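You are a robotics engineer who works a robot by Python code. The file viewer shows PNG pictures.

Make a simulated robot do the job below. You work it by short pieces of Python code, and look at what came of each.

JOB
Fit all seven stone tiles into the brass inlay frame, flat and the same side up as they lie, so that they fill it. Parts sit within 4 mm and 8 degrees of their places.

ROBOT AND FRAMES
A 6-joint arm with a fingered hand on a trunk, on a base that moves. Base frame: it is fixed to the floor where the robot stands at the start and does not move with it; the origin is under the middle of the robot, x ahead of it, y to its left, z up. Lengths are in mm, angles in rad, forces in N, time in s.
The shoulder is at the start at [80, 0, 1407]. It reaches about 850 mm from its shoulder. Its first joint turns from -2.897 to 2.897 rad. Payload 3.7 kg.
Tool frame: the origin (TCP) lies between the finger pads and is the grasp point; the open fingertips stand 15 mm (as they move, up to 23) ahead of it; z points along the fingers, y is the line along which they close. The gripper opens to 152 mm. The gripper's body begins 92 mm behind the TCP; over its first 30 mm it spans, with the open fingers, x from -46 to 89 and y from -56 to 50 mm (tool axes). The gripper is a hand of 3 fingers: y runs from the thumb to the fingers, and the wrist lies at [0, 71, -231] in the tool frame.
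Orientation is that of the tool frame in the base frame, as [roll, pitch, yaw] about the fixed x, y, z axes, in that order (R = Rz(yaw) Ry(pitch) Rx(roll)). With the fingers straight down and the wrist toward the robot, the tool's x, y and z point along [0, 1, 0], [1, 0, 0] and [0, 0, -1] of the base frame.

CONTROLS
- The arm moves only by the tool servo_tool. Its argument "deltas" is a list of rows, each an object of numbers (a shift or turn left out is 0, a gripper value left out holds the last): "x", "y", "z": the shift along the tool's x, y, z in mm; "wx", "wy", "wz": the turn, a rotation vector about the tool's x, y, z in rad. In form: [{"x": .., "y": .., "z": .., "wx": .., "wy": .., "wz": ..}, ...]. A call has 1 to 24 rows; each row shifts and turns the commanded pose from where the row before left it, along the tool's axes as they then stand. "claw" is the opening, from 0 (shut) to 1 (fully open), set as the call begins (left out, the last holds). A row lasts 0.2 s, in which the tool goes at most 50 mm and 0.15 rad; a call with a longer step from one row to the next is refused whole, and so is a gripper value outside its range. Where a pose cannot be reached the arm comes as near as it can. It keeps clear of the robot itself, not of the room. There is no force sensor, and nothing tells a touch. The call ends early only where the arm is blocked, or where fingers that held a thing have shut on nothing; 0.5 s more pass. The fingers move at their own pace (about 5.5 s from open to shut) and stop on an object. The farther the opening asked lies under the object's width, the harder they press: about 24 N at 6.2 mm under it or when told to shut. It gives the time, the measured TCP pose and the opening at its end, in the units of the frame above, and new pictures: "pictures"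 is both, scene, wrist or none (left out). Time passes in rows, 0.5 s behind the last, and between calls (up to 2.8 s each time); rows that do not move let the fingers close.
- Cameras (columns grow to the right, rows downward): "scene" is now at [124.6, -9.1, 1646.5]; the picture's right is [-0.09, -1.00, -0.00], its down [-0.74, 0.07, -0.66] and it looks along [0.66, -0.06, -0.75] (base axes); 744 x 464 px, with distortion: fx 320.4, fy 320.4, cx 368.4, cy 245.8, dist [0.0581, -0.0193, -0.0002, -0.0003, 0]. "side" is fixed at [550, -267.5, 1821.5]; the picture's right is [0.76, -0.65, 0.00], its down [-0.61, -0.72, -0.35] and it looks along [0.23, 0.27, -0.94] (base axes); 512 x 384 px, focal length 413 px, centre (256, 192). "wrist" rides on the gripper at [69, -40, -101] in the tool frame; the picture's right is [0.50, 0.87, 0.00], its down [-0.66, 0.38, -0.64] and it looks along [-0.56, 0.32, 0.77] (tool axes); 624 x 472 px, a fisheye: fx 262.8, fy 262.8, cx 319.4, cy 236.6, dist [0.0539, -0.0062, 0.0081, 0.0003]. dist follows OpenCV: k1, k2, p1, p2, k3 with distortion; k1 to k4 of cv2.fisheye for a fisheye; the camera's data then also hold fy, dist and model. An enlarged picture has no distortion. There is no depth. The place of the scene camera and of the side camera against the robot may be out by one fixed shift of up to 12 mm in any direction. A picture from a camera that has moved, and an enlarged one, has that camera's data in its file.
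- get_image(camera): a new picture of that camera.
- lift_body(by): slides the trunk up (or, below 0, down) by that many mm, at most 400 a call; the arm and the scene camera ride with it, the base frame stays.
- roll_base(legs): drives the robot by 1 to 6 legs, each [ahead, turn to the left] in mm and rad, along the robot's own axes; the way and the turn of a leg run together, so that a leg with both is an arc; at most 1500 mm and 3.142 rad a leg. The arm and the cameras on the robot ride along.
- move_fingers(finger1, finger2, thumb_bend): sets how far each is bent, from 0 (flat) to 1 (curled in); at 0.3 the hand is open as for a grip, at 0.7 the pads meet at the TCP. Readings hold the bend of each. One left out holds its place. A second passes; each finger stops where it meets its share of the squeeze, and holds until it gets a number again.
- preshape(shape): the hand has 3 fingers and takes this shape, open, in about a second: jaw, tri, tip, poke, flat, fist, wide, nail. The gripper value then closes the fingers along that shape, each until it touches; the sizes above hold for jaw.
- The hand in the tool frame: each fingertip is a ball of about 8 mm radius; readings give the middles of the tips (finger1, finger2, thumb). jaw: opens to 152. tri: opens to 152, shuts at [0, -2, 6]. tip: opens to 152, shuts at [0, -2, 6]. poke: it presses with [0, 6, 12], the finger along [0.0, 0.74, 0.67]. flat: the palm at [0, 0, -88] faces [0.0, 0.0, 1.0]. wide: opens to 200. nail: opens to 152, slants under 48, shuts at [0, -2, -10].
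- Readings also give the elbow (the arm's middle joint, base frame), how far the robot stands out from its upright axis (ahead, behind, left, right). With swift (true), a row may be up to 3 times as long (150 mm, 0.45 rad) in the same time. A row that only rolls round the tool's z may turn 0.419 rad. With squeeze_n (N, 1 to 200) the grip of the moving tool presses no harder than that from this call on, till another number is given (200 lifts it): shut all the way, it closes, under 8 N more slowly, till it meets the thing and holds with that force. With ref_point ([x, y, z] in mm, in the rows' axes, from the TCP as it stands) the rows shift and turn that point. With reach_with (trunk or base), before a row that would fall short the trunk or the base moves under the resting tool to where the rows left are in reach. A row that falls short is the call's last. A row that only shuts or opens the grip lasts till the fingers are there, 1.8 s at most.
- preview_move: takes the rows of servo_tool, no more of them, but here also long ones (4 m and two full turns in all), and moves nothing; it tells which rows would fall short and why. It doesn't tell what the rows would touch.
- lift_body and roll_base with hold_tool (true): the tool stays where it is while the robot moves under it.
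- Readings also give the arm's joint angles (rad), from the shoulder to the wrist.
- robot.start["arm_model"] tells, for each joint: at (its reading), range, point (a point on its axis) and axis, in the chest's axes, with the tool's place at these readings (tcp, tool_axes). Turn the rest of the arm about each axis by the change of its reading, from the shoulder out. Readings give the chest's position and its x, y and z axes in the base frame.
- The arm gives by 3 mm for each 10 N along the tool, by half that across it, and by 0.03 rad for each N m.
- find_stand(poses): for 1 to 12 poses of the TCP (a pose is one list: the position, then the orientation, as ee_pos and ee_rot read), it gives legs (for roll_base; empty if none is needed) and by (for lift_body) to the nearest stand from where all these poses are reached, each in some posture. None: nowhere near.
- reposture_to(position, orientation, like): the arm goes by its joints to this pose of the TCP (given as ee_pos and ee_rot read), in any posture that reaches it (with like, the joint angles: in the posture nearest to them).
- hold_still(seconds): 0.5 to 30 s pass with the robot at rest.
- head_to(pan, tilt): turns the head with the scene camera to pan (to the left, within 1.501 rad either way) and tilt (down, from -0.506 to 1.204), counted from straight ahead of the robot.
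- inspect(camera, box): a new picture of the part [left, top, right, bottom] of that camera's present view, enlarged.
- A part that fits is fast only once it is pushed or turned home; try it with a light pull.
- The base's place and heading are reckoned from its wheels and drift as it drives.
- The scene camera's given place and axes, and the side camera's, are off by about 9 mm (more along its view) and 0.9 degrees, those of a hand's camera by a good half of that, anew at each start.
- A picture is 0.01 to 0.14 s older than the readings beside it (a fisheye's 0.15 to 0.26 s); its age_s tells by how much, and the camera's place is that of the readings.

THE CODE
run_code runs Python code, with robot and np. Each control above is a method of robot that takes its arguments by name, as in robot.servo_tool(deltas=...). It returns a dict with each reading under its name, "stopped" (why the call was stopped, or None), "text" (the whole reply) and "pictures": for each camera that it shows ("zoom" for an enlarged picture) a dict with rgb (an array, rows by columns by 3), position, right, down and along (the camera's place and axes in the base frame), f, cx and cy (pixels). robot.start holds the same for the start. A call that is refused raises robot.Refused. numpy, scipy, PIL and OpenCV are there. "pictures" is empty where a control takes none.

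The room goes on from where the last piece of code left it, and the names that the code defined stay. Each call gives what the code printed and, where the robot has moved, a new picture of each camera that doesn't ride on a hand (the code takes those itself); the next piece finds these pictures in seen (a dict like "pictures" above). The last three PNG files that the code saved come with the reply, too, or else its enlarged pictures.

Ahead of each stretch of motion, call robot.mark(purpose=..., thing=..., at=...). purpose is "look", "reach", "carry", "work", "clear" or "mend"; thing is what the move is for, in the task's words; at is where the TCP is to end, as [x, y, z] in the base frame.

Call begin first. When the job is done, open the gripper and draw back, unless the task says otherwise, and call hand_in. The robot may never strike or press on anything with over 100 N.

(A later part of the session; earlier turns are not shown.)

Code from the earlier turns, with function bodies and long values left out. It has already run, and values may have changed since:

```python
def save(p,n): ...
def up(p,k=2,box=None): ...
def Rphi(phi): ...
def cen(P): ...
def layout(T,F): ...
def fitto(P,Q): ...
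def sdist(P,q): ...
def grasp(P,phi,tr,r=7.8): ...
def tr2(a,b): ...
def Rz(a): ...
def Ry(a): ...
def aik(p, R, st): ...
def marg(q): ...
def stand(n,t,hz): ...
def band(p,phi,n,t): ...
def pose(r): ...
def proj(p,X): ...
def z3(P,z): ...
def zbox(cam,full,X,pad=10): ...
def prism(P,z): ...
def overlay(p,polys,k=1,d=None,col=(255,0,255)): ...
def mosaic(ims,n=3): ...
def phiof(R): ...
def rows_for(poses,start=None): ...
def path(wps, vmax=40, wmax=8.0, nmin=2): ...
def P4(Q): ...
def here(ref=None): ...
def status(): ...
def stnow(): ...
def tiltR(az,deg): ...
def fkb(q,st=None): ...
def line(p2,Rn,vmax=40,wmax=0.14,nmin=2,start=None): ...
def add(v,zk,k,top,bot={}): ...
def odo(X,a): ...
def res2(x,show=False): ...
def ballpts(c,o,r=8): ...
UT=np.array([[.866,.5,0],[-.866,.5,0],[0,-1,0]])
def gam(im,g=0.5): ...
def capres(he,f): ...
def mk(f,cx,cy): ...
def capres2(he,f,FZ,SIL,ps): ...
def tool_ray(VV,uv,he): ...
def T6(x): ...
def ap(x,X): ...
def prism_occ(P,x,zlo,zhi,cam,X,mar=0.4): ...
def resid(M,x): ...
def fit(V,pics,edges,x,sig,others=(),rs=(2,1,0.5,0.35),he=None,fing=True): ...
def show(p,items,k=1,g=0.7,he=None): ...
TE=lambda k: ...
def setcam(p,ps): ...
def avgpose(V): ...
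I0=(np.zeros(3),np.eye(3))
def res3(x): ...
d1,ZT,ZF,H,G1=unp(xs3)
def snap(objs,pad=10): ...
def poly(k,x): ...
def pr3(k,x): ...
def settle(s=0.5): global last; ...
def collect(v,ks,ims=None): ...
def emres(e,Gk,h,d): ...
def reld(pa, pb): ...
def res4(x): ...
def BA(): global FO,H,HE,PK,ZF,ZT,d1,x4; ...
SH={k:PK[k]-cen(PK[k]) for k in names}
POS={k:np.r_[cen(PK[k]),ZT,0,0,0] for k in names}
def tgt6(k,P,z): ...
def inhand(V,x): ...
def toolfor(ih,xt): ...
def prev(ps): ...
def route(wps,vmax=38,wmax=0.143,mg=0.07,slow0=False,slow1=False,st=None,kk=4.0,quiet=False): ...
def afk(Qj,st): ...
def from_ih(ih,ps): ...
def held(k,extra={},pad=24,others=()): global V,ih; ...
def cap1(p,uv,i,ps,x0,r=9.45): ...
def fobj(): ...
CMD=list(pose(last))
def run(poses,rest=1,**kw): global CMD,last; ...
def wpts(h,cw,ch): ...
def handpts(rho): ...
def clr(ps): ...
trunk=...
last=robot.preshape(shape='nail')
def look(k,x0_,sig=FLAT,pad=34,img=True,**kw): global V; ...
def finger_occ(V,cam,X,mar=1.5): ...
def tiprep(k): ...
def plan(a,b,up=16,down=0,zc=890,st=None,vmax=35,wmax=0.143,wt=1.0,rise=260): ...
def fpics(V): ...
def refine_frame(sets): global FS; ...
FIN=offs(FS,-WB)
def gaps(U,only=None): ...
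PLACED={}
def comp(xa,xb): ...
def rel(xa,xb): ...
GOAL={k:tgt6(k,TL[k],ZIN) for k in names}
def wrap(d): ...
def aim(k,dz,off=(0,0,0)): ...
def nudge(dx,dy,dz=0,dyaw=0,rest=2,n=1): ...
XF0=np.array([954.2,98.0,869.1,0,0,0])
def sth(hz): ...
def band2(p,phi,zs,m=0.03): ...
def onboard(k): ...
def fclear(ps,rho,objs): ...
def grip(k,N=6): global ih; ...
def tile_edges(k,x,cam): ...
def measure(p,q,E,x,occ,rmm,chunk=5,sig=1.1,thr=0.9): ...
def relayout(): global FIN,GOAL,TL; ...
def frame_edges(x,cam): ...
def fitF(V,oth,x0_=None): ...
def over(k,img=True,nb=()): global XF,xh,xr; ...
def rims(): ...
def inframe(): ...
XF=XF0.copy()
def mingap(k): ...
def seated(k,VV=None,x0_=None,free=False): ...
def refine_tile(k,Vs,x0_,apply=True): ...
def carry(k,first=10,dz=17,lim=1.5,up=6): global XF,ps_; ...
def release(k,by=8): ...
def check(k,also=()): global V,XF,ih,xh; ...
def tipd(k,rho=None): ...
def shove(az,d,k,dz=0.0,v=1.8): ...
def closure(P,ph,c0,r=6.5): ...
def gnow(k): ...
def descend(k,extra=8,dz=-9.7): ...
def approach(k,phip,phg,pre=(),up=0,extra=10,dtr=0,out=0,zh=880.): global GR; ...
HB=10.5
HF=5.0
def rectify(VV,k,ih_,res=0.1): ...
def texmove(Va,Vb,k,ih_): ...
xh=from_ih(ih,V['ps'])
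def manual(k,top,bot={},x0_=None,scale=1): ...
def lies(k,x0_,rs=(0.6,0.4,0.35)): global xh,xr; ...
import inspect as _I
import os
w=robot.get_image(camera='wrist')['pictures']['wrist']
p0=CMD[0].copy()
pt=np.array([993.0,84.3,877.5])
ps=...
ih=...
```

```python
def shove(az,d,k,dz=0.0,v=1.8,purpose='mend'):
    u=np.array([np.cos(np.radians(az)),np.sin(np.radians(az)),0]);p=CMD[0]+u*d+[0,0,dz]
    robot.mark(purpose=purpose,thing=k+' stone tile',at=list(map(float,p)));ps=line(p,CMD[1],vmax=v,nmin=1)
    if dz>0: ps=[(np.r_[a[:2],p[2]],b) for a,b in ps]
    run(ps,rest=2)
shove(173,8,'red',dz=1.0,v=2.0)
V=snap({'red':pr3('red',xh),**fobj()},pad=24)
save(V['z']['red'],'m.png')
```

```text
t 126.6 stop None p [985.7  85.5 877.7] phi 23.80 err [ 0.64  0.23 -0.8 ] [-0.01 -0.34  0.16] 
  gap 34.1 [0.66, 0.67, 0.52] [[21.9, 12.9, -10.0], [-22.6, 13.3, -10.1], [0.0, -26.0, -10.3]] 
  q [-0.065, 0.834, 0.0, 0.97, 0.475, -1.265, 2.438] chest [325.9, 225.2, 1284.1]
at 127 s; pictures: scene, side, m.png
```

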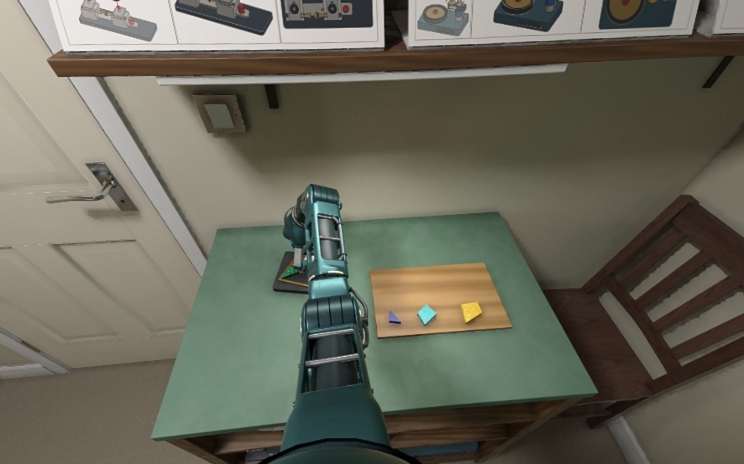

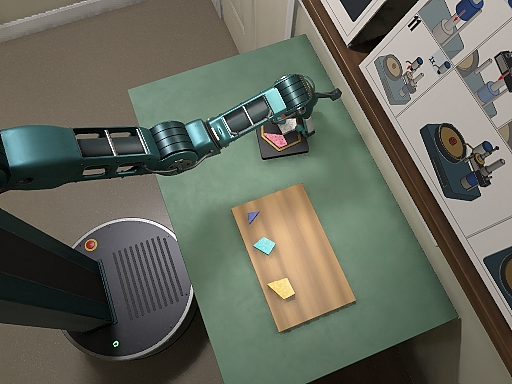

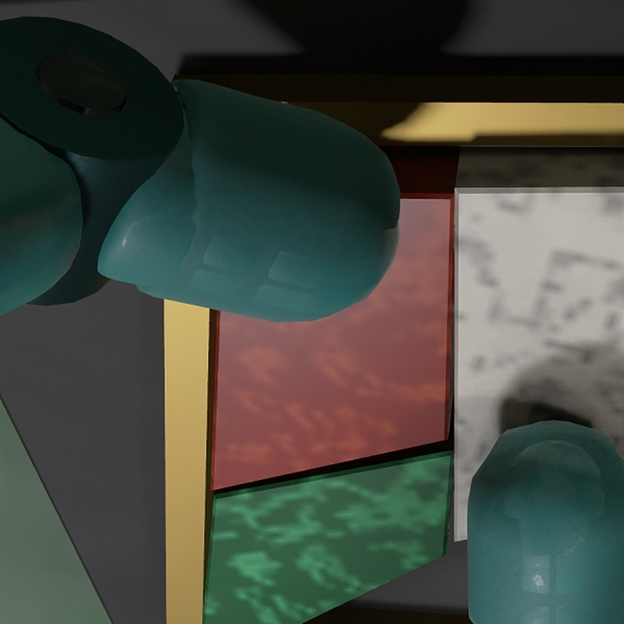

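```python
PLACED['red']=GOAL['red'].copy()
check('red',also=('white','green','pink'))
```

```text
frame [954.43  96.73 871.43  -0.3   -0.34  -0.18] 70 83
white flat fit [ 0.47 -0.54 -0.   -0.   -0.01  1.28] 19 0.054 | free [ 1.01 -0.94  0.72  0.12 -0.81  0.63] 0.014 [0.18 0.13 0.24 0.48 0.22 0.16]
  white-yellow [1.45 0.39]  white-red [ 0.81 -0.04]  white-green [ 0.65 -0.26]  white-cyan [ 0.47 -0.41]  white-wall1 [ 0.22 -0.31]
green flat fit [-0.61  0.59 -0.    0.   -0.   -1.84] 22 0.034 | free [ 1.13 -1.24  1.97 -0.86 -1.01 -0.96] 0.033 [0.34 0.4  0.39 0.32 0.47 0.21]
  white-green [1.11 0.27]  red-green [1.91 0.87]  green-blue [-0.68  0.74]  green-wall0 [-0.17  0.96]  green-wall4 [0.16 0.3 ]
pink flat fit [0.1  0.24 0.   0.01 0.01 0.45] 46 0.094 | free [-0.17  0.33 -0.21  0.59  0.51 -0.16] 0.031 [0.22 0.08 0.18 0.15 0.18 0.14]
  yellow-pink [0.03 0.5 ]  pink-cyan [0.35 0.25]  pink-wall2 [1.09 0.86]  pink-wall3 [0.85 0.47]  pink-wall4 [0.48 0.44]
red flat fit [-0.26  0.17  0.01  0.01  0.   -0.84] 18 0.099 | free [ 0.43 -1.81  1.75  1.34 -2.2  -2.15] 0.011 [0.29 0.38 0.5  0.44 0.57 0.36]
  white-red [ 0.98 -0.38]  red-green [1.5  0.91]  red-wall0 [0.31 0.95]  red-wall1 [0.73 1.19]
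  tip 0 outside 32.1 above 10.4  tip 1 outside 12.7 above 12.1  tip 2 outside 3.3 above 11.9
at 127 s; pictures: m.png
```

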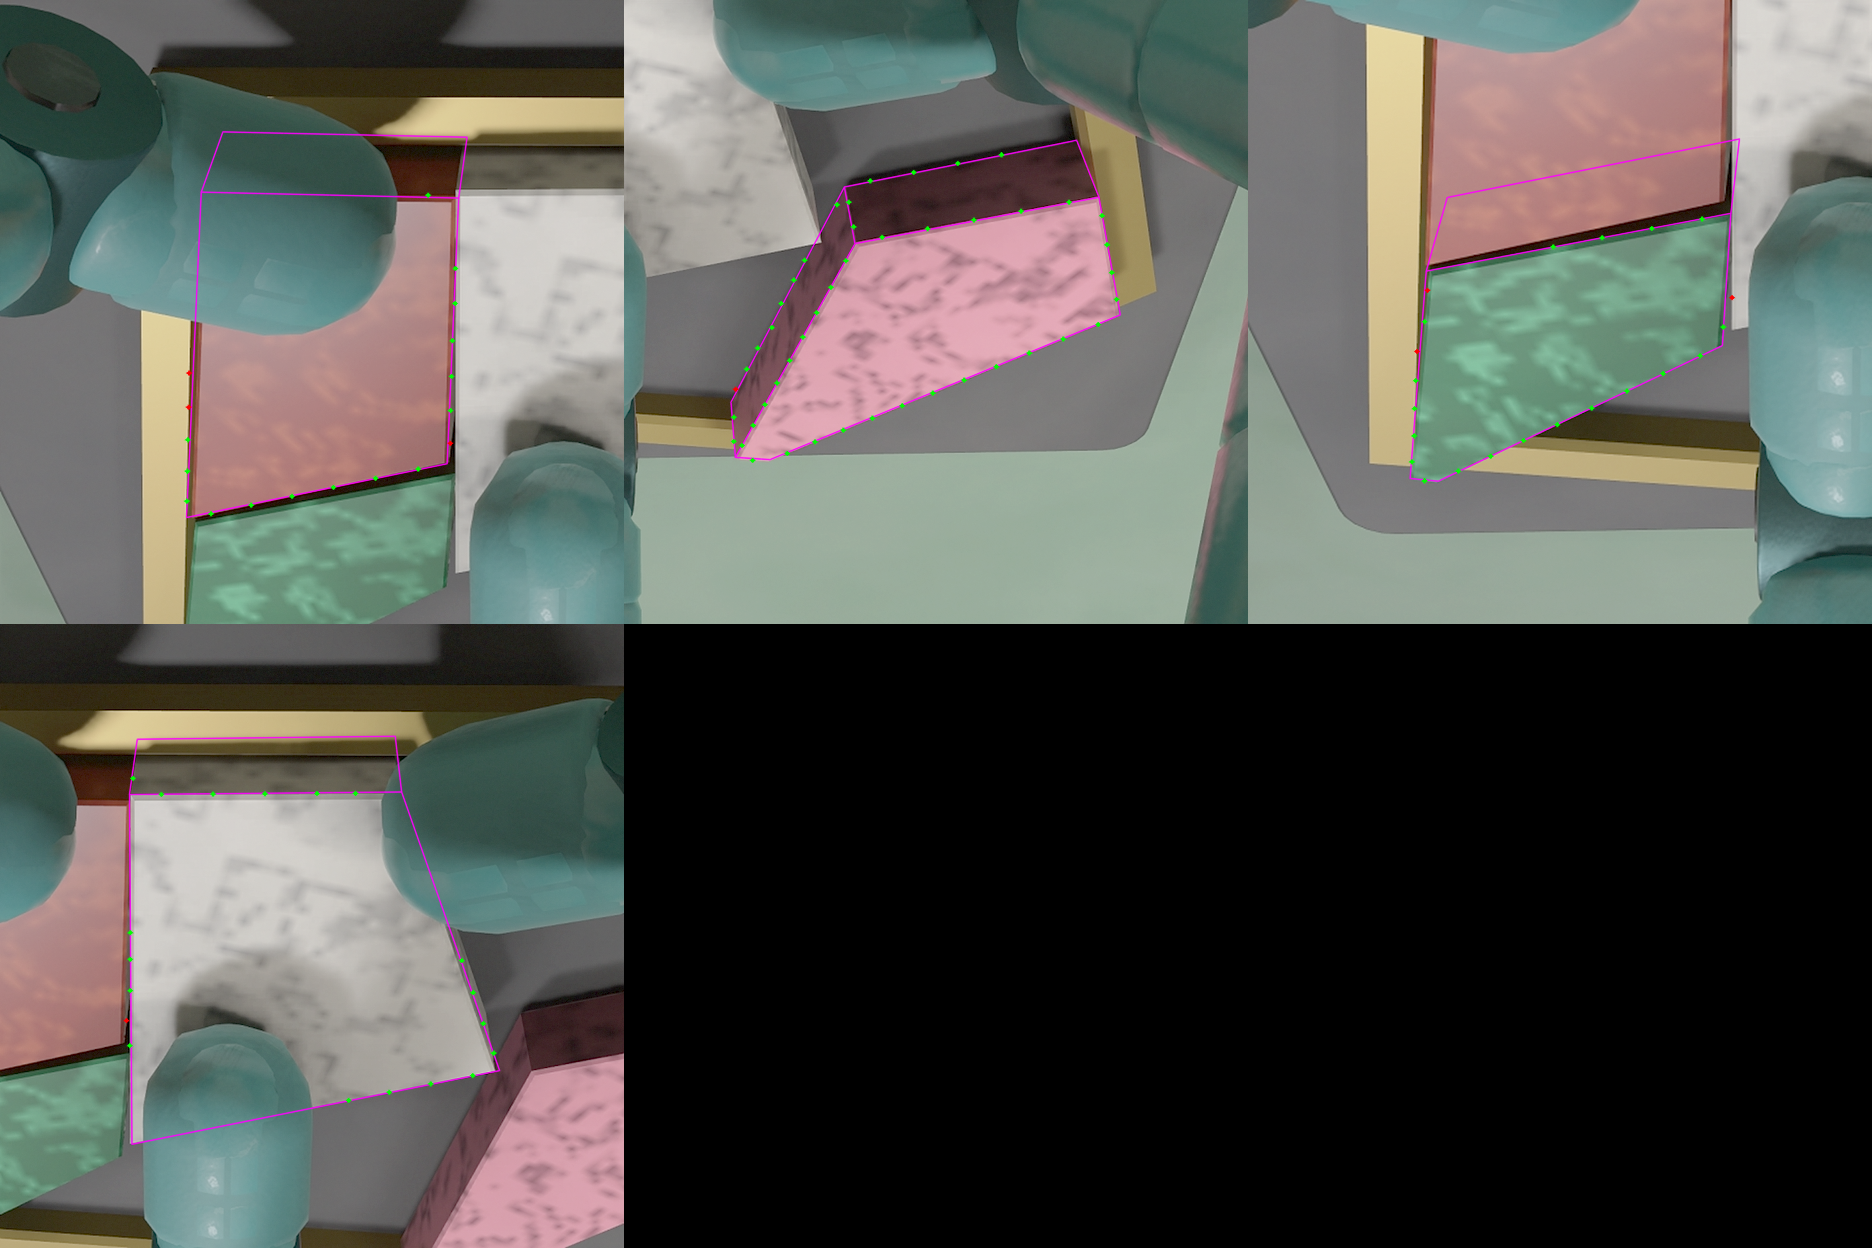

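```python
print(UT,H,HB)
XF=XF0.copy()
for k,phip,phg,az in (('cyan',295,295,295),('yellow',4,244,141),('blue',8,128,141)):
    GR=dict(k=k,phip=phip,phg=phg);g=gnow(k);dth=np.degrees(GOAL[k][5]-POS[k][5]);print(k,g,'pick phi',(phip-dth)%360)
    P=poly(k,comp(XF0,GOAL[k]))[:,:2];v,e,m_,dv=closure(P,phg,cen(P));print('  place centre',v,'cen',cen(P))
    for hz in (1250,1284,1320,1350,1370,1400):
        o=[marg(aik(np.r_[g['c'],z],Rphi(phip-dth),sth(hz))) for z in (857,880)]
        for t in (0,10,-10):
            o+=[marg(aik(np.r_[v[:2],z],tiltR(az,t)@Rphi(phip),sth(hz))) for z in (875,890)]
        print('  ',hz,np.round(o,2))
```

```text
[[ 0.87  0.5   0.  ]
 [-0.87  0.5   0.  ]
 [ 0.   -1.    0.  ]] 9.541548514220416 10.5
cyan {'c': array([ 718.22, -110.99]), 'rho': np.float64(25.541140911914376), 'e': [0, 1, 2], 'mar': array([ 0.  ,  9.55, 15.91]), 'dev': array([-11.09, -12.04,  18.62])} pick phi 59.135360667278235
  place centre [955.51  55.85  25.54] cen [956.41  58.22]
   1250 [-0.2  -0.24  0.31  0.32  0.36  0.37  0.24  0.25]
   1284 [-0.12 -0.18  0.28  0.3   0.32  0.34  0.2   0.22]
   1320 [-0.04 -0.09  0.23  0.25  0.28  0.3   0.15  0.17]
   1350 [ 0.04 -0.02  0.18  0.21  0.23  0.26  0.07  0.11]
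   1370 [ 0.1   0.03  0.14  0.17  0.19  0.22 -1.    0.05]
   1400 [ 0.19  0.12  0.01  0.09  0.11  0.16 -1.   -1.  ]
yellow {'c': array([ 682.4 , -211.23]), 'rho': np.float64(26.456335146166662), 'e': [0, 1, 3], 'mar': array([21.84, 16.48,  9.12]), 'dev': array([-22.33,  16.75, -21.42])} pick phi 208.53581773037595
  place centre [933.69 110.43  26.46] cen [935.02 110.48]
   1250 [-0.01 -0.06  0.09  0.08  0.07  0.06  0.11  0.11]
   1284 [0.06 0.01 0.11 0.1  0.09 0.08 0.12 0.12]
   1320 [0.16 0.1  0.13 0.12 0.13 0.11 0.14 0.13]
   1350 [0.23 0.18 0.15 0.14 0.16 0.14 0.15 0.14]
   1370 [0.19 0.23 0.16 0.15 0.18 0.16 0.16 0.15]
   1400 [0.1  0.17 0.19 0.18 0.18 0.2  0.17 0.16]
blue {'c': array([739.66, -35.07]), 'rho': np.float64(15.150693410983267), 'e': [0, 1, 2], 'mar': array([11.24, 19.86, 12.89]), 'dev': array([ 12.18,  -3.77, -17.31])} pick phi 285.90088271088536
  place centre [946.18 142.2   15.15] cen [948.03 142.9 ]
   1250 [0.25 0.18 0.1  0.09 0.08 0.07 0.12 0.12]
   1284 [0.35 0.28 0.12 0.11 0.11 0.1  0.13 0.13]
   1320 [0.47 0.39 0.14 0.13 0.14 0.13 0.15 0.14]
   1350 [0.56 0.49 0.16 0.15 0.18 0.16 0.16 0.15]
   1370 [0.54 0.55 0.18 0.17 0.2  0.18 0.16 0.16]
   1400 [0.5  0.53 0.21 0.19 0.15 0.18 0.18 0.17]
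at 127 s; pictures: none, as the robot has not moved
```

```python
robot.mark(purpose='reach',thing='cyan stone tile',at=[718.,-111.,857.])
trunk(88)
approach('cyan',295,295,up=0,extra=12,out=3,zh=880.)
```

```text
t 128.2 stop None p [985.9  84.9 964.7] phi 23.80 err [ 0.84 -0.37 -1.8 ] [ 0.1  -0.29  0.16] 
  gap 34.1 [0.66, 0.67, 0.52] [[21.9, 12.9, -10.0], [-22.6, 13.3, -10.1], [0.0, -26.0, -10.3]] 
  q [-0.065, 0.834, 0.0, 0.967, 0.475, -1.264, 2.436] chest [328.2, 225.9, 1372.0]
rows 10 max tilt 2 min margin 0.04 max n 899 wrist z 1196 end q [ 0.58  0.53  0.    1.23  0.7  -1.96  1.39] 
 low [960 953 946 940 934 927 918 905 887 878]
every row is in reach
t 131.0 stop None p [ 720.9 -113.   878.6] phi 59.23 err [ 0.54  0.1  -1.4 ] [-0.05 -0.37  0.1 ] 
  gap 48.4 [0.62, 0.62, 0.48] [[28.2, 15.2, -8.9], [-27.2, 15.5, -9.8], [-0.2, -31.2, -9.6]] 
  q [0.578, 0.534, 0.0, 1.222, 0.702, -1.957, 1.389] chest [327.8, 225.8, 1372.0]
cyan [ 715.95 -112.83  867.47    0.01   -0.      0.22] d [ 0.2  -1.25  1.41  0.02  0.01  0.44] (36, 0.02) in hand [-3.98  2.06 12.51] avg-cmd [ 0.67 -0.72 -0.77]
at 131 s; pictures: scene, side, m.png
```

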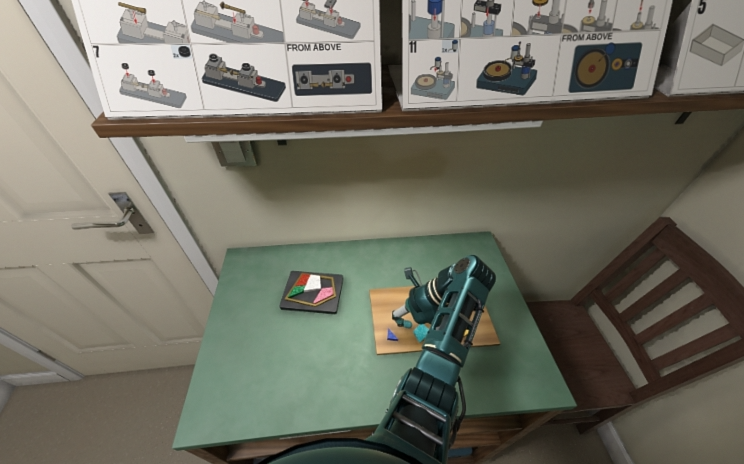

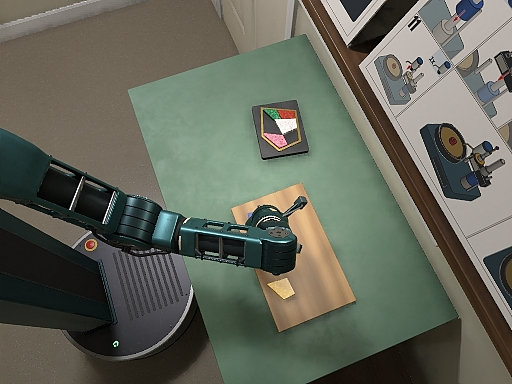

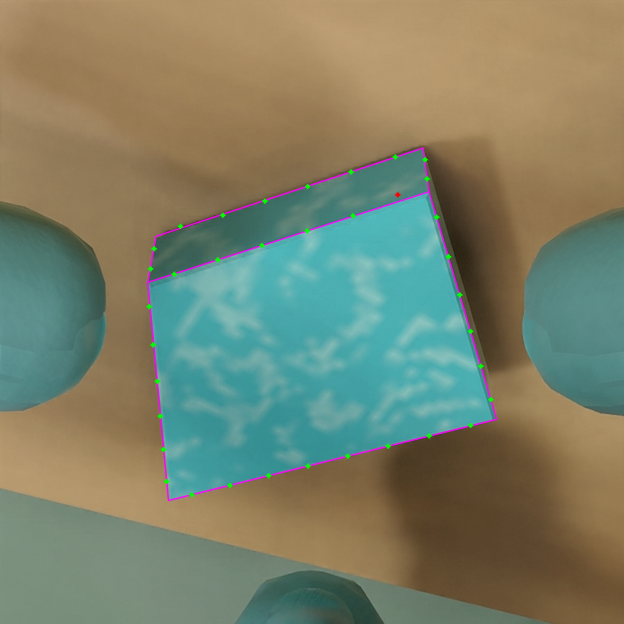

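```python
descend('cyan',extra=None,dz=-9.3)
```

```text
{'c': array([ 718.41, -112.22]), 'rho': np.float64(25.541140966923166), 'e': [0, 1, 2], 'mar': array([ 0.  ,  9.55, 15.91]), 'dev': array([-11.09, -12.04,  18.62])}
t 132.3 stop None p [ 719.2 -113.3  856.8] phi 59.23 err [ 0.79 -1.08 -1.37] [-0.05 -0.37 -0.35] 
  gap 48.0 [0.62, 0.62, 0.48] [[27.7, 15.2, -10.3], [-27.2, 15.5, -9.8], [-0.2, -31.2, -9.6]] 
  q [0.581, 0.525, 0.0, 1.154, 0.682, -1.899, 1.333] chest [327.9, 225.9, 1372.0]
cyan [ 715.89 -112.37  868.16    0.03    0.03   -0.26] d [-0.06  0.46  0.69  0.02  0.03 -0.48] (36, 0.019) in hand [ -2.04   1.4  -10.01] avg-cmd [ 0.05 -1.42 -0.98]
centre off [-0.06  0.44]
at 132 s; pictures: scene, side, m.png
```

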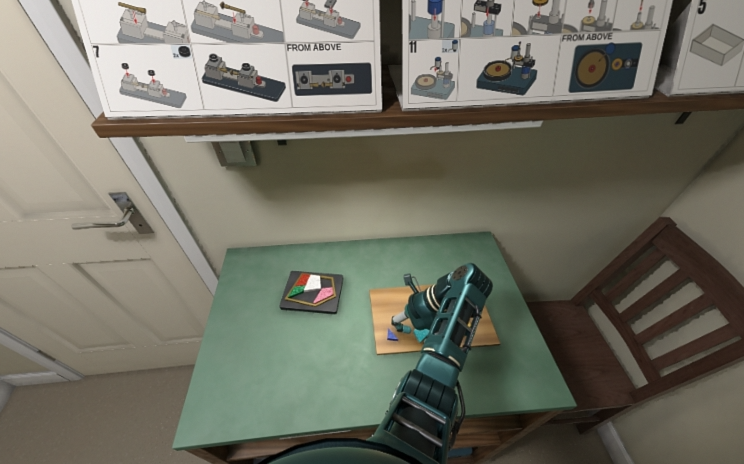

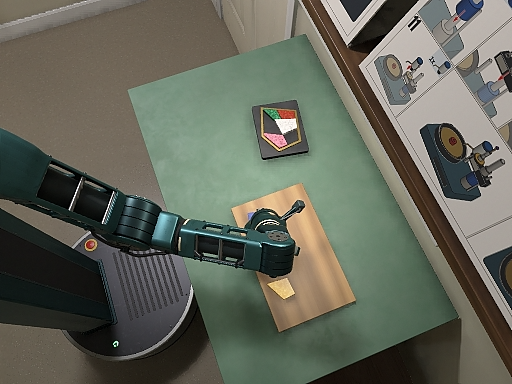

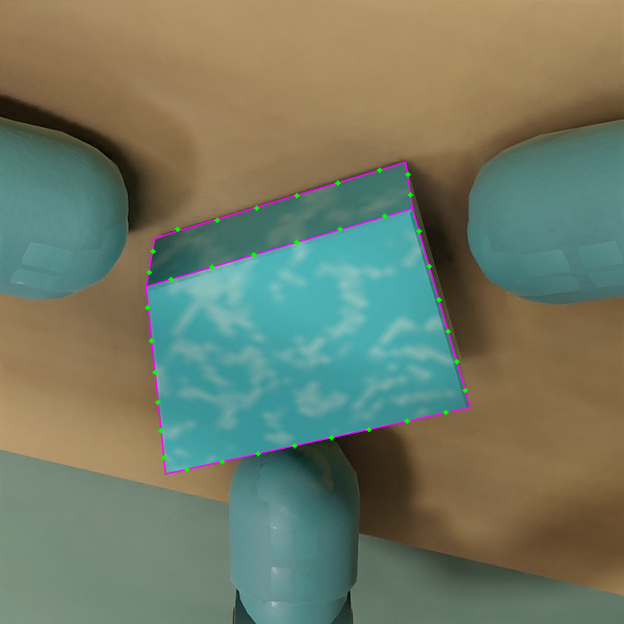

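```python
grip('cyan',6)
```

```text
t 133.7 stop None p [ 719.1 -113.1  856.9] phi 59.23 err [ 0.69 -0.88 -1.27] [ 0.01 -0.27 -0.35] 
  gap 34.8 [0.68, 0.66, 0.52] [[20.9, 11.9, -10.0], [-21.5, 12.5, -10.0], [0.1, -26.4, -10.4]] 
  q [0.581, 0.525, 0.0, 1.154, 0.682, -1.899, 1.333] chest [327.9, 225.9, 1372.0]
cyan [ 715.67 -111.46  868.59   -0.61   -0.7    -0.21] d [-0.22  0.92  0.43 -0.64 -0.74  0.05] (28, 0.02) in hand [ -2.71   0.72 -10.44] avg-cmd [-0.06 -1.31 -0.92]
  tip 0 outside 6.4 above -0.8  tip 1 outside 6.1 above -0.3  tip 2 outside 6.6 above 0.1
t 134.5 stop None p [ 718.1 -112.2  864.6] phi 59.23 err [-0.31  0.02 -1.57] [ 0.01 -0.27 -0.35] 
  gap 34.8 [0.68, 0.66, 0.52] [[20.9, 11.9, -10.0], [-21.5, 12.5, -10.0], [0.1, -26.4, -10.4]] 
  q [0.581, 0.524, 0.0, 1.183, 0.689, -1.922, 1.353] chest [328.0, 225.8, 1372.0]
held cyan in hand [ -2.73   0.69 -10.47] moved [-0.02 -0.03 -0.03] [-0.28  0.39 -0.03] tilt in hand [-1.09 -0.57] {'n': 28, 'med': 0.017, 'sd': array([0.15, 0.03, 0.18, 0.26, 0.22, 0.15])}
  tip 0 outside 6.4 above -1.0  tip 1 outside 6.1 above -0.2  tip 2 outside 6.5 above 0.1
at 135 s; pictures: scene, side, m.png
```

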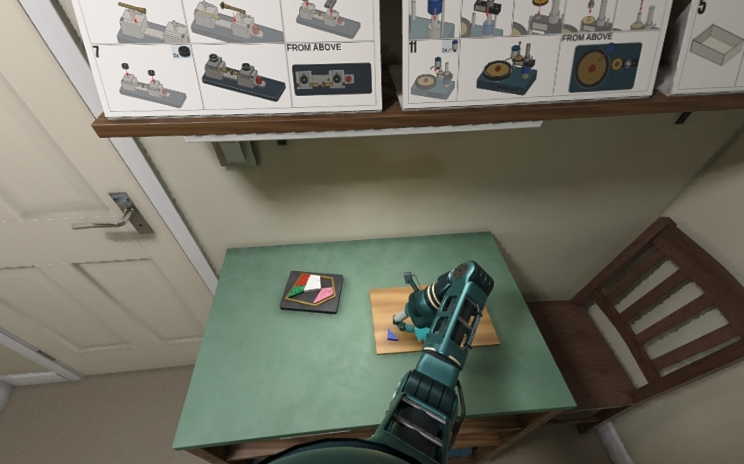

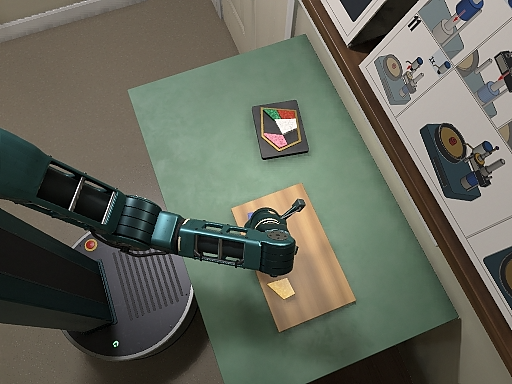

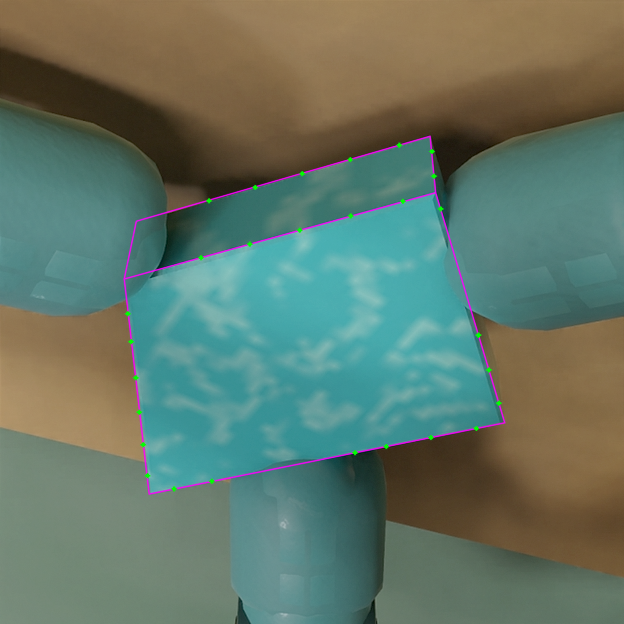

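```python
def goalT(k,az,deg,dz,off=(0,0,0)):
    g_=GOAL[k]+[off[0],off[1],dz,0,0,np.radians(off[2])];Rg,tg=T6(g_);c=tg+Rg@np.r_[cen(SH[k]),-H];D=tiltR(az,deg)
    return from_ih((D@Rg,c+D@(tg-c)),I0)
def aimT(k,az,deg,dz,off=(0,0,0)):
    Rg,tg=T6(comp(XF,goalT(k,az,deg,dz,off)));Rh,th_=T6(xh);D=Rg@Rh.T
    return tg+D@(CMD[0]-th_),D@CMD[1]
def rhonow(): return np.mean([np.array(last['fingertips'][i])@UT[i] for i in range(3)])
def repT(k,x_):
    print(' bottom above floor',ap(x_,z3(SH[k],-HB))[:,2]+HF,' fingers',fclear(toolfor(ih,comp(XF,x_)),rhonow(),inframe()))
    U={m:poly(m,v)[:,:2] for m,v in PLACED.items()};print(' lower',end='');U[k]=ap(x_,z3(SH[k],-H))[:,:2];gaps(U,k)
XF=XF0.copy()
for deg in (0,-8,-12):
    for dz in (8,9,10,11,12):
        x_=goalT('cyan',295,deg,dz);print(deg,dz,ap(x_,z3(SH['cyan'],-HB))[:,2]+HF,fclear(toolfor(ih,comp(XF,x_)),rhonow(),inframe()))
pt,Rt=toolfor(ih,comp(XF,goalT('cyan',295,-11,9.5)))
for hz in (1300,1320,1335,1350,1372): print(hz,[round(marg(aik(pt+[0,0,d],Rt,sth(hz))),2) for d in (0,10,40,60)])
pt,Rt=toolfor(ih,comp(XF,goalT('cyan',295,-11,19)))
ps_=plan(CMD,(pt+[0,0,50],Rt),up=6,zc=888);prev(ps_)
```

```text
0 8 [8. 8. 8. 8.] {'white': -3.8, 'pink': -4.7, 'red': 6.8, 'rim1': 2.2, 'rim2': 2.0, 'rim3': 7.5}
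0 9 [9. 9. 9. 9.] {'white': -2.8, 'pink': -3.7, 'red': 7.7, 'rim1': 3.2, 'rim2': 3.0}
0 10 [10. 10. 10. 10.] {'white': -1.8, 'pink': -2.7, 'rim1': 4.2, 'rim2': 4.0}
0 11 [11. 11. 11. 11.] {'white': -0.8, 'pink': -1.7, 'rim1': 5.1, 'rim2': 5.0}
0 12 [12. 12. 12. 12.] {'white': 0.2, 'pink': -0.7, 'rim1': 6.1, 'rim2': 6.0}
-8 8 [ 5.1   7.95 11.29  7.4 ] {'white': -2.1, 'pink': -3.0, 'rim1': -1.6, 'rim2': -1.8}
-8 9 [ 6.1   8.95 12.29  8.4 ] {'white': -1.1, 'pink': -2.0, 'rim1': -0.6, 'rim2': -0.8}
-8 10 [ 7.1   9.95 13.29  9.4 ] {'white': -0.1, 'pink': -1.0, 'rim1': 0.3, 'rim2': 0.2}
-8 11 [ 8.1  10.95 14.29 10.4 ] {'white': 0.9, 'pink': -0.0, 'rim1': 1.3, 'rim2': 1.2}
-8 12 [ 9.1  11.95 15.29 11.4 ] {'white': 1.9, 'pink': 1.0, 'rim1': 2.3, 'rim2': 2.2}
-12 8 [ 3.67  7.93 12.93  7.11] {'white': -1.4, 'pink': -2.2, 'rim1': -3.5, 'rim2': -3.7}
-12 9 [ 4.67  8.93 13.93  8.11] {'white': -0.4, 'pink': -1.2, 'rim1': -2.5, 'rim2': -2.7}
-12 10 [ 5.67  9.93 14.93  9.11] {'white': 0.6, 'pink': -0.2, 'rim1': -1.6, 'rim2': -1.7}
-12 11 [ 6.67 10.93 15.93 10.11] {'white': 1.6, 'pink': 0.8, 'rim1': -0.6, 'rim2': -0.7}
-12 12 [ 7.67 11.93 16.93 11.11] {'white': 2.6, 'pink': 1.8, 'rim1': 0.4, 'rim2': 0.3}
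1300 [np.float64(0.2), np.float64(0.21), np.float64(0.24), np.float64(0.26)]
1320 [np.float64(0.16), np.float64(0.18), np.float64(0.22), np.float64(0.24)]
1335 [np.float64(0.13), np.float64(0.15), np.float64(0.2), np.float64(0.23)]
1350 [np.float64(0.09), np.float64(0.12), np.float64(0.18), np.float64(0.21)]
1372 [-1, np.float64(0.05), np.float64(0.14), np.float64(0.18)]
rows 32 max tilt 24 min margin 0.06 max n 880 wrist z 1172 end q [-0.13  0.87  0.    0.8  -0.4  -1.35 -2.19] 
 low [867 876 886 892 895 894 893 892 891 890 889 888 888 888 888 889 890 890 892 893 896 898 900 902 905 907 910 913 916 919 922 923]
every row is in reach
at 135 s; pictures: scene, side
```

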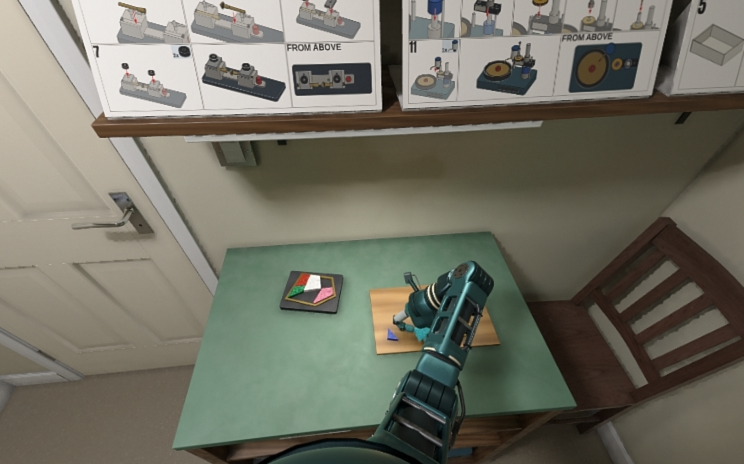

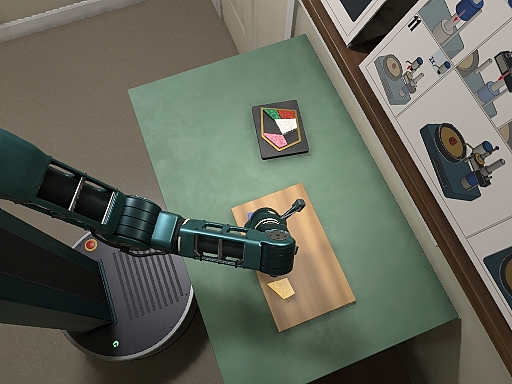

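```python
def carry(k,first=10,dz=17,lim=1.5,up=6,nb=()):
    global ps_,XF
    pt,Rt=toolfor(ih,comp(XF0,GOAL[k]));ps_=plan(CMD,(pt+[0,0,dz],Rt),up=up,zc=888)
    if not prev(ps_): return
    robot.mark(purpose='carry',thing=k+' stone tile',at=list(map(float,pt)))
    first=max(first,len(ps_)-21);z0=ih[1].copy()
    run(ps_[:first],rest=0);ps_=ps_[first:]
    if last['stopped']: return
    x,M=held(k)
    if len(M)<10 or np.linalg.norm(ih[1]-z0)>lim: save(show(V['z'][k],[(TE(k),x,M)],1),'m.png');print('CHECK');return
    run(ps_,rest=3)
    if last['stopped']: return
    XF=XF0.copy();XF[2]+=CMD[0][2]-last['ee_pos'][2];over(k,nb=nb)
ihC=(ih[0].copy(),ih[1].copy());VC=V
carry('cyan',first=8,dz=20,nb=('white','pink'))
```

```text
rows 32 max tilt 21 min margin 0.06 max n 884 wrist z 1148 end q [-0.19  0.76  0.    0.81 -0.61 -1.19 -2.03] 
 low [867 876 886 892 894 894 893 892 891 890 889 888 887 888 888 889 889 890 891 892 893 895 895 896 896 897 896 895 893 888 883 881]
every row is in reach
t 137.2 stop None p [878.2 -95.6 905.2] phi 131.43 err [ 1.56  0.69 -0.78] [ 0.06 -0.13  0.07] 
  gap 35.1 [0.67, 0.66, 0.52] [[20.9, 11.9, -10.0], [-21.5, 12.5, -10.0], [0.1, -26.4, -10.4]] 
  q [0.234, 0.84, 0.0, 0.771, 0.155, -1.922, 0.26] chest [328.3, 226.2, 1372.0]
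held cyan in hand [ -2.63   0.87 -10.28] moved [0.11 0.18 0.19] [ 0.13 -1.46  0.02] tilt in hand [ 0.37 -0.44] {'n': 28, 'med': 0.022, 'sd': array([0.03, 0.18, 0.15, 0.22, 0.28, 0.19])}
t 142.5 stop None p [954.   55.6 883.3] phi -65.29 err [-0.45 -0.83 -0.79] [-0.24 -0.24 -0.41] 
  gap 34.5 [0.67, 0.66, 0.52] [[20.9, 11.9, -10.0], [-21.5, 12.5, -10.0], [0.1, -26.4, -10.4]] 
  q [-0.197, 0.763, 0.0, 0.803, -0.621, -1.183, -2.018] chest [328.1, 226.0, 1372.0]
held cyan in hand [ -2.05   0.78 -10.7 ] moved [ 0.57 -0.09 -0.42] [ 0.98  0.51 -0.15] tilt in hand [-0.14  0.54] {'n': 29, 'med': 0.04, 'sd': array([0.12, 0.15, 0.21, 0.21, 0.3 , 0.18])}
frame [953.83  98.5  869.61   0.05   0.    -0.19] 133 {'n': 143, 'med': 0.022, 'sd': array([0.03, 0.05, 0.05, 0.06, 0.05, 0.04])}
   white moved [-0.74  0.25  0.    0.    0.   -0.34] {'n': 15, 'med': 0.049, 'sd': array([0.06, 0.08, 0.03, 0.03, 0.03, 0.19])}
   pink moved [-0.63 -0.84  0.   -0.   -0.   -0.38] {'n': 10, 'med': 0.022, 'sd': array([0.16, 0.06, 0.03, 0.03, 0.03, 0.44])}
OFF GOAL [-0.19 -0.64 19.73 -0.94 -1.55  0.  ]
  white-cyan [1.13 0.26]  pink-cyan [0.36 0.26]  cyan-wall2 [-0.04  0.02]  cyan-wall1 [0.46 0.49]
at 142 s; pictures: scene, side, m.png
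```

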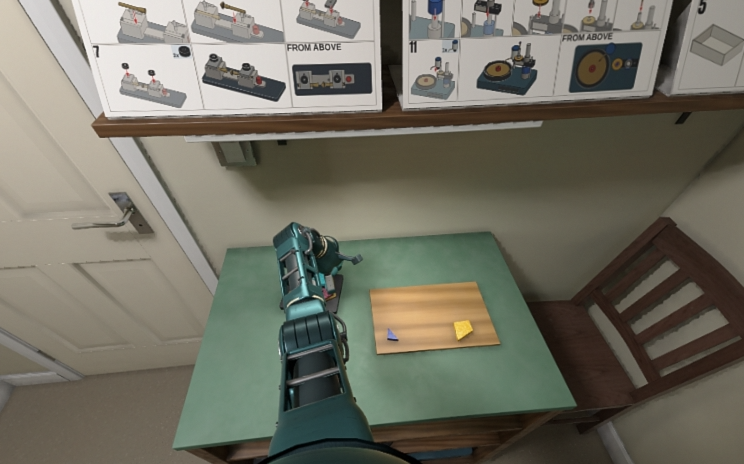

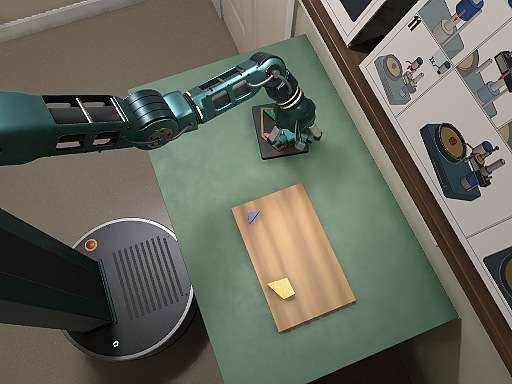

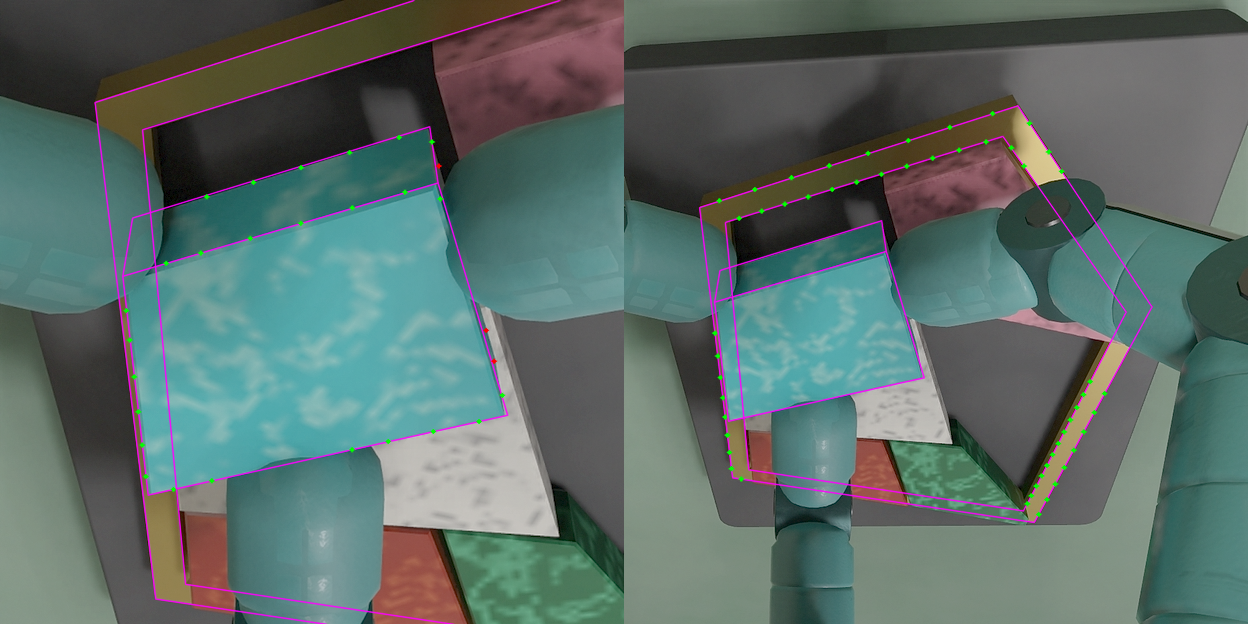

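```python
xh[3:5]*=0.65
run(line(*aim('cyan',12.6,(-0.3,-0.2,0)),vmax=4),rest=3)
over('cyan',nb=('white','pink'))
print(fclear(V['ps'],rhonow(),inframe()))
```

```text
t 144.0 stop None p [954.9  55.4 876.6] phi -65.21 err [ 0.74 -1.59 -0.36] [ 0.24  0.04 -0.33] 
  gap 34.5 [0.67, 0.66, 0.52] [[20.9, 11.9, -10.0], [-21.5, 12.5, -10.0], [0.1, -26.4, -10.4]] 
  q [-0.19, 0.796, 0.0, 0.716, -0.611, -1.155, -2.004] chest [328.1, 225.9, 1372.0]
held cyan in hand [ -2.6    0.93 -10.14] moved [-0.55  0.15  0.56] [-0.38 -0.39 -0.02] tilt in hand [0.24 0.16] {'n': 27, 'med': 0.028, 'sd': array([0.12, 0.15, 0.21, 0.22, 0.3 , 0.19])}
frame [953.87  98.66 869.73   0.16   0.03  -0.12] 139 {'n': 150, 'med': 0.032, 'sd': array([0.03, 0.05, 0.04, 0.06, 0.05, 0.03])}
   white moved [-0.87  0.44 -0.   -0.   -0.   -0.55] {'n': 18, 'med': 0.043, 'sd': array([0.04, 0.08, 0.03, 0.03, 0.03, 0.13])}
   pink moved [-0.57 -0.82  0.    0.   -0.   -0.56] {'n': 10, 'med': 0.014, 'sd': array([0.08, 0.06, 0.03, 0.03, 0.03, 0.22])}
OFF GOAL [ 0.07 -0.06 12.01  0.67 -0.59 -0.05]
  white-cyan [ 0.53 -0.39]  pink-cyan [0.44 0.32]  cyan-wall2 [0.57 0.66]  cyan-wall1 [0.55 0.61]
{'white': 0.5, 'pink': 0.0, 'rim1': 5.8, 'rim2': 5.7}
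at 144 s; pictures: scene, side, m.png
```

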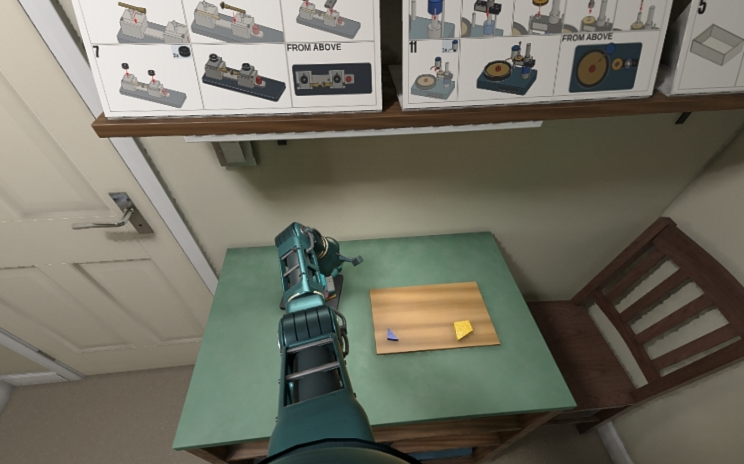

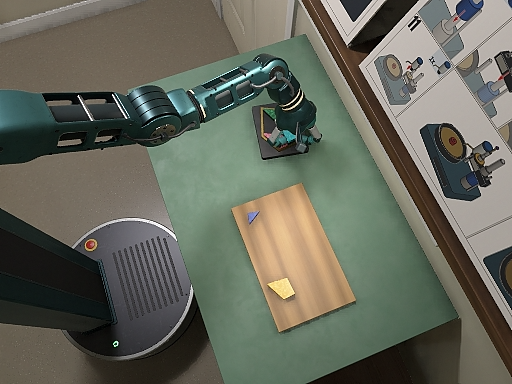

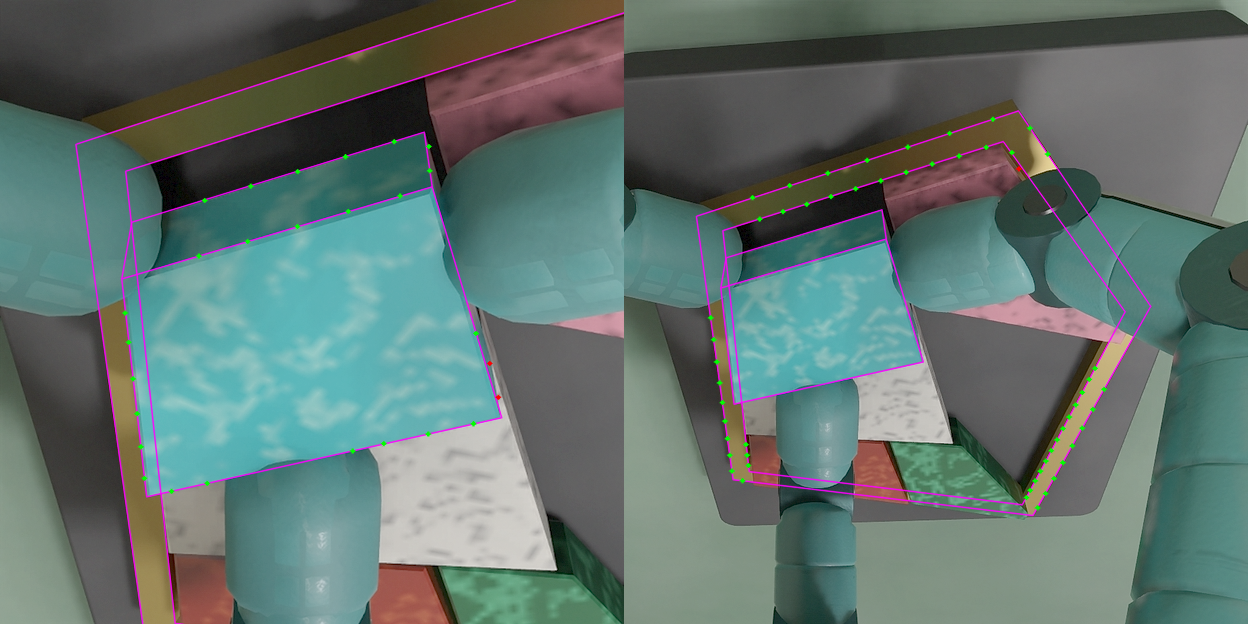

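```python
robot.mark(purpose='clear',thing='cyan stone tile',at=list(map(float,CMD[0]+[0,0,14])))
run([],rest=2,claw=0,squeeze_n=1.5)
over('cyan')
```

```text
t 144.9 stop None p [954.9  55.4 876.6] phi -65.21 err [ 0.74 -1.59 -0.36] [ 0.24  0.04 -0.33] 
  gap 35.9 [0.67, 0.66, 0.51] [[21.7, 11.9, -10.4], [-21.5, 12.5, -10.0], [-0.3, -26.0, -11.2]] 
  q [-0.19, 0.796, 0.0, 0.716, -0.611, -1.155, -2.004] chest [328.0, 226.0, 1372.0]
held cyan in hand [-2.62  0.92 -9.93] moved [-0.02 -0.02  0.2 ] [-0.43  0.59  0.1 ] tilt in hand [-0.35 -0.27] {'n': 27, 'med': 0.017, 'sd': array([0.11, 0.15, 0.22, 0.22, 0.3 , 0.18])}
frame [953.9   98.64 869.81   0.17   0.03  -0.12] 141 {'n': 150, 'med': 0.03, 'sd': array([0.03, 0.05, 0.04, 0.06, 0.05, 0.03])}
OFF GOAL [ 0.07 -0.04 11.74  0.8   0.13 -0.14]
  white-cyan [ 0.55 -0.43]  pink-cyan [0.45 0.29]  cyan-wall2 [0.57 0.71]  cyan-wall1 [0.52 0.64]
at 145 s; pictures: scene, side, m.png
```

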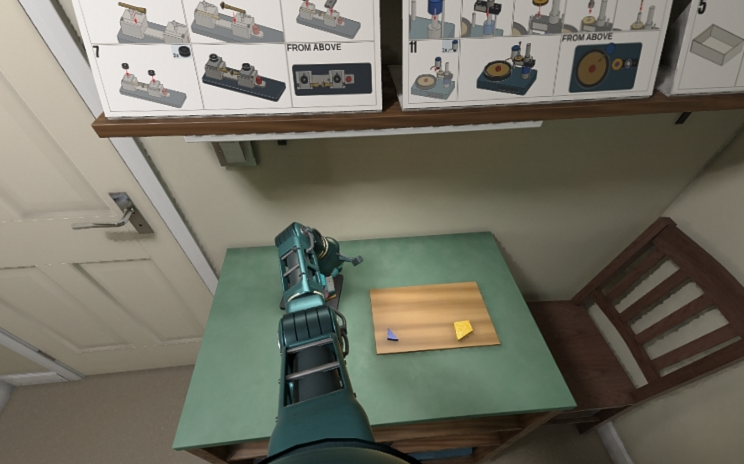

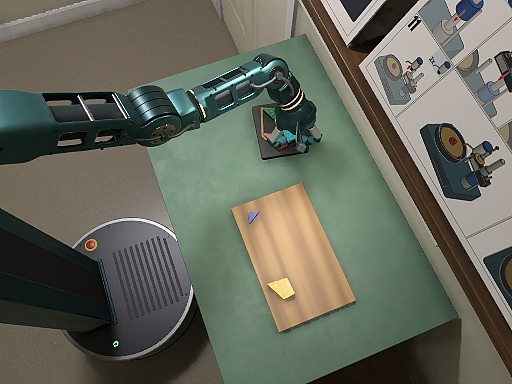

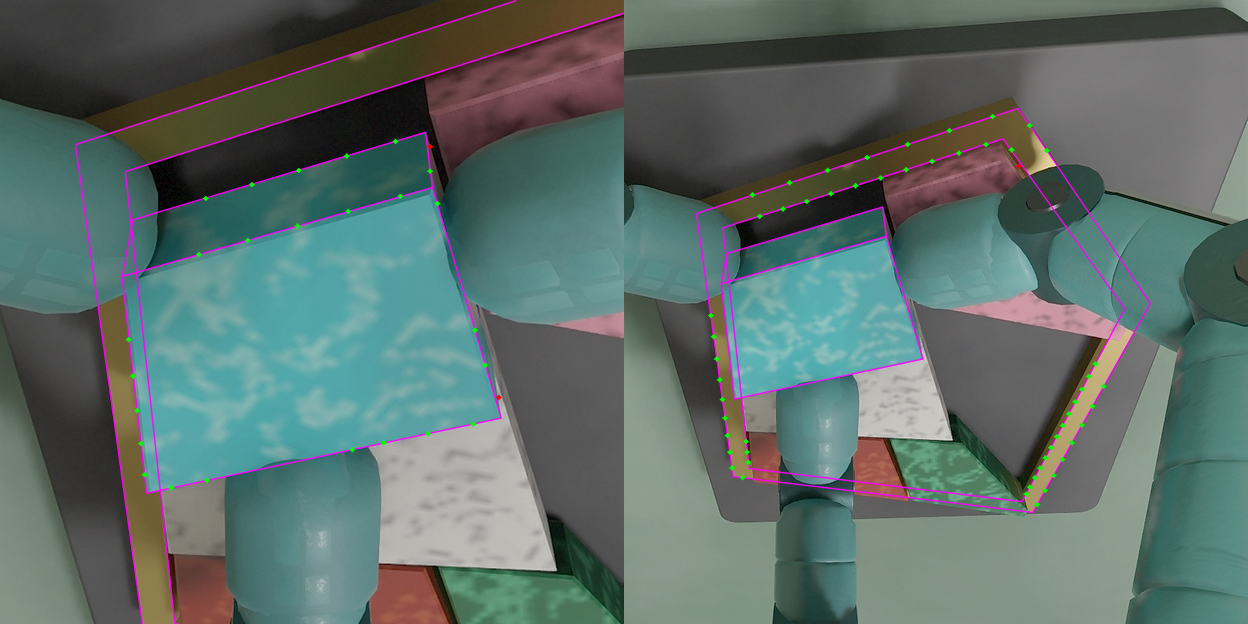

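```python
release('cyan',by=7)
check('cyan',also=('white','pink'))
```

```text
t 146.2 stop None p [954.9  55.4 876.8] phi -65.21 err [ 0.74 -1.59 -0.16] [ 0.24  0.04 -0.33] 
  gap 45.2 [0.63, 0.64, 0.49] [[25.9, 14.1, -9.5], [-24.4, 14.7, -10.6], [0.8, -29.6, -10.4]] 
  q [-0.19, 0.796, 0.0, 0.716, -0.611, -1.155, -2.004] chest [328.0, 226.0, 1372.0]
frame [953.76  98.61 869.67   0.09  -0.02  -0.12] 123 145
white flat fit [-0.14  0.39  0.    0.    0.   -0.03] 19 0.049 | free [-0.84 -1.44  1.47 -0.08  0.21  0.06] 0.015 [0.08 0.14 0.14 0.12 0.22 0.14]
  white-yellow [0.14 0.14]  white-red [ 0.38 -0.18]  white-green [ 0.1  -0.37]  white-cyan [0.81 0.78]  white-wall1 [0.9  0.98]
pink flat fit [-0.4  -0.57  0.    0.   -0.   -0.16] 21 0.016 | free [-0.57 -0.87  0.5   0.14  0.45  0.21] 0.008 [0.16 0.35 0.53 0.25 0.65 0.36]
  yellow-pink [1.08 1.04]  pink-cyan [0.63 0.77]  pink-wall2 [-0.01  0.01]  pink-wall3 [0.06 0.25]  pink-wall4 [0.76 0.78]
cyan flat fit [ 0.02 -0.17  0.01  0.01 -0.   -0.33] 24 0.135 | free [ 0.53 -0.27  0.09  0.51 -0.63 -0.18] 0.021 [0.11 0.17 0.25 0.24 0.35 0.18]
  white-cyan [1.03 0.85]  pink-cyan [0.66 0.7 ]  yellow-cyan [0.6 0.6]  cyan-wall2 [0.39 0.63]  cyan-wall1 [0.41 0.64]
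  tip 0 outside 11.2 above 11.2  tip 1 outside 9.8 above 12.8  tip 2 outside 9.9 above 11.9
at 146 s; pictures: scene, side, m.png
```

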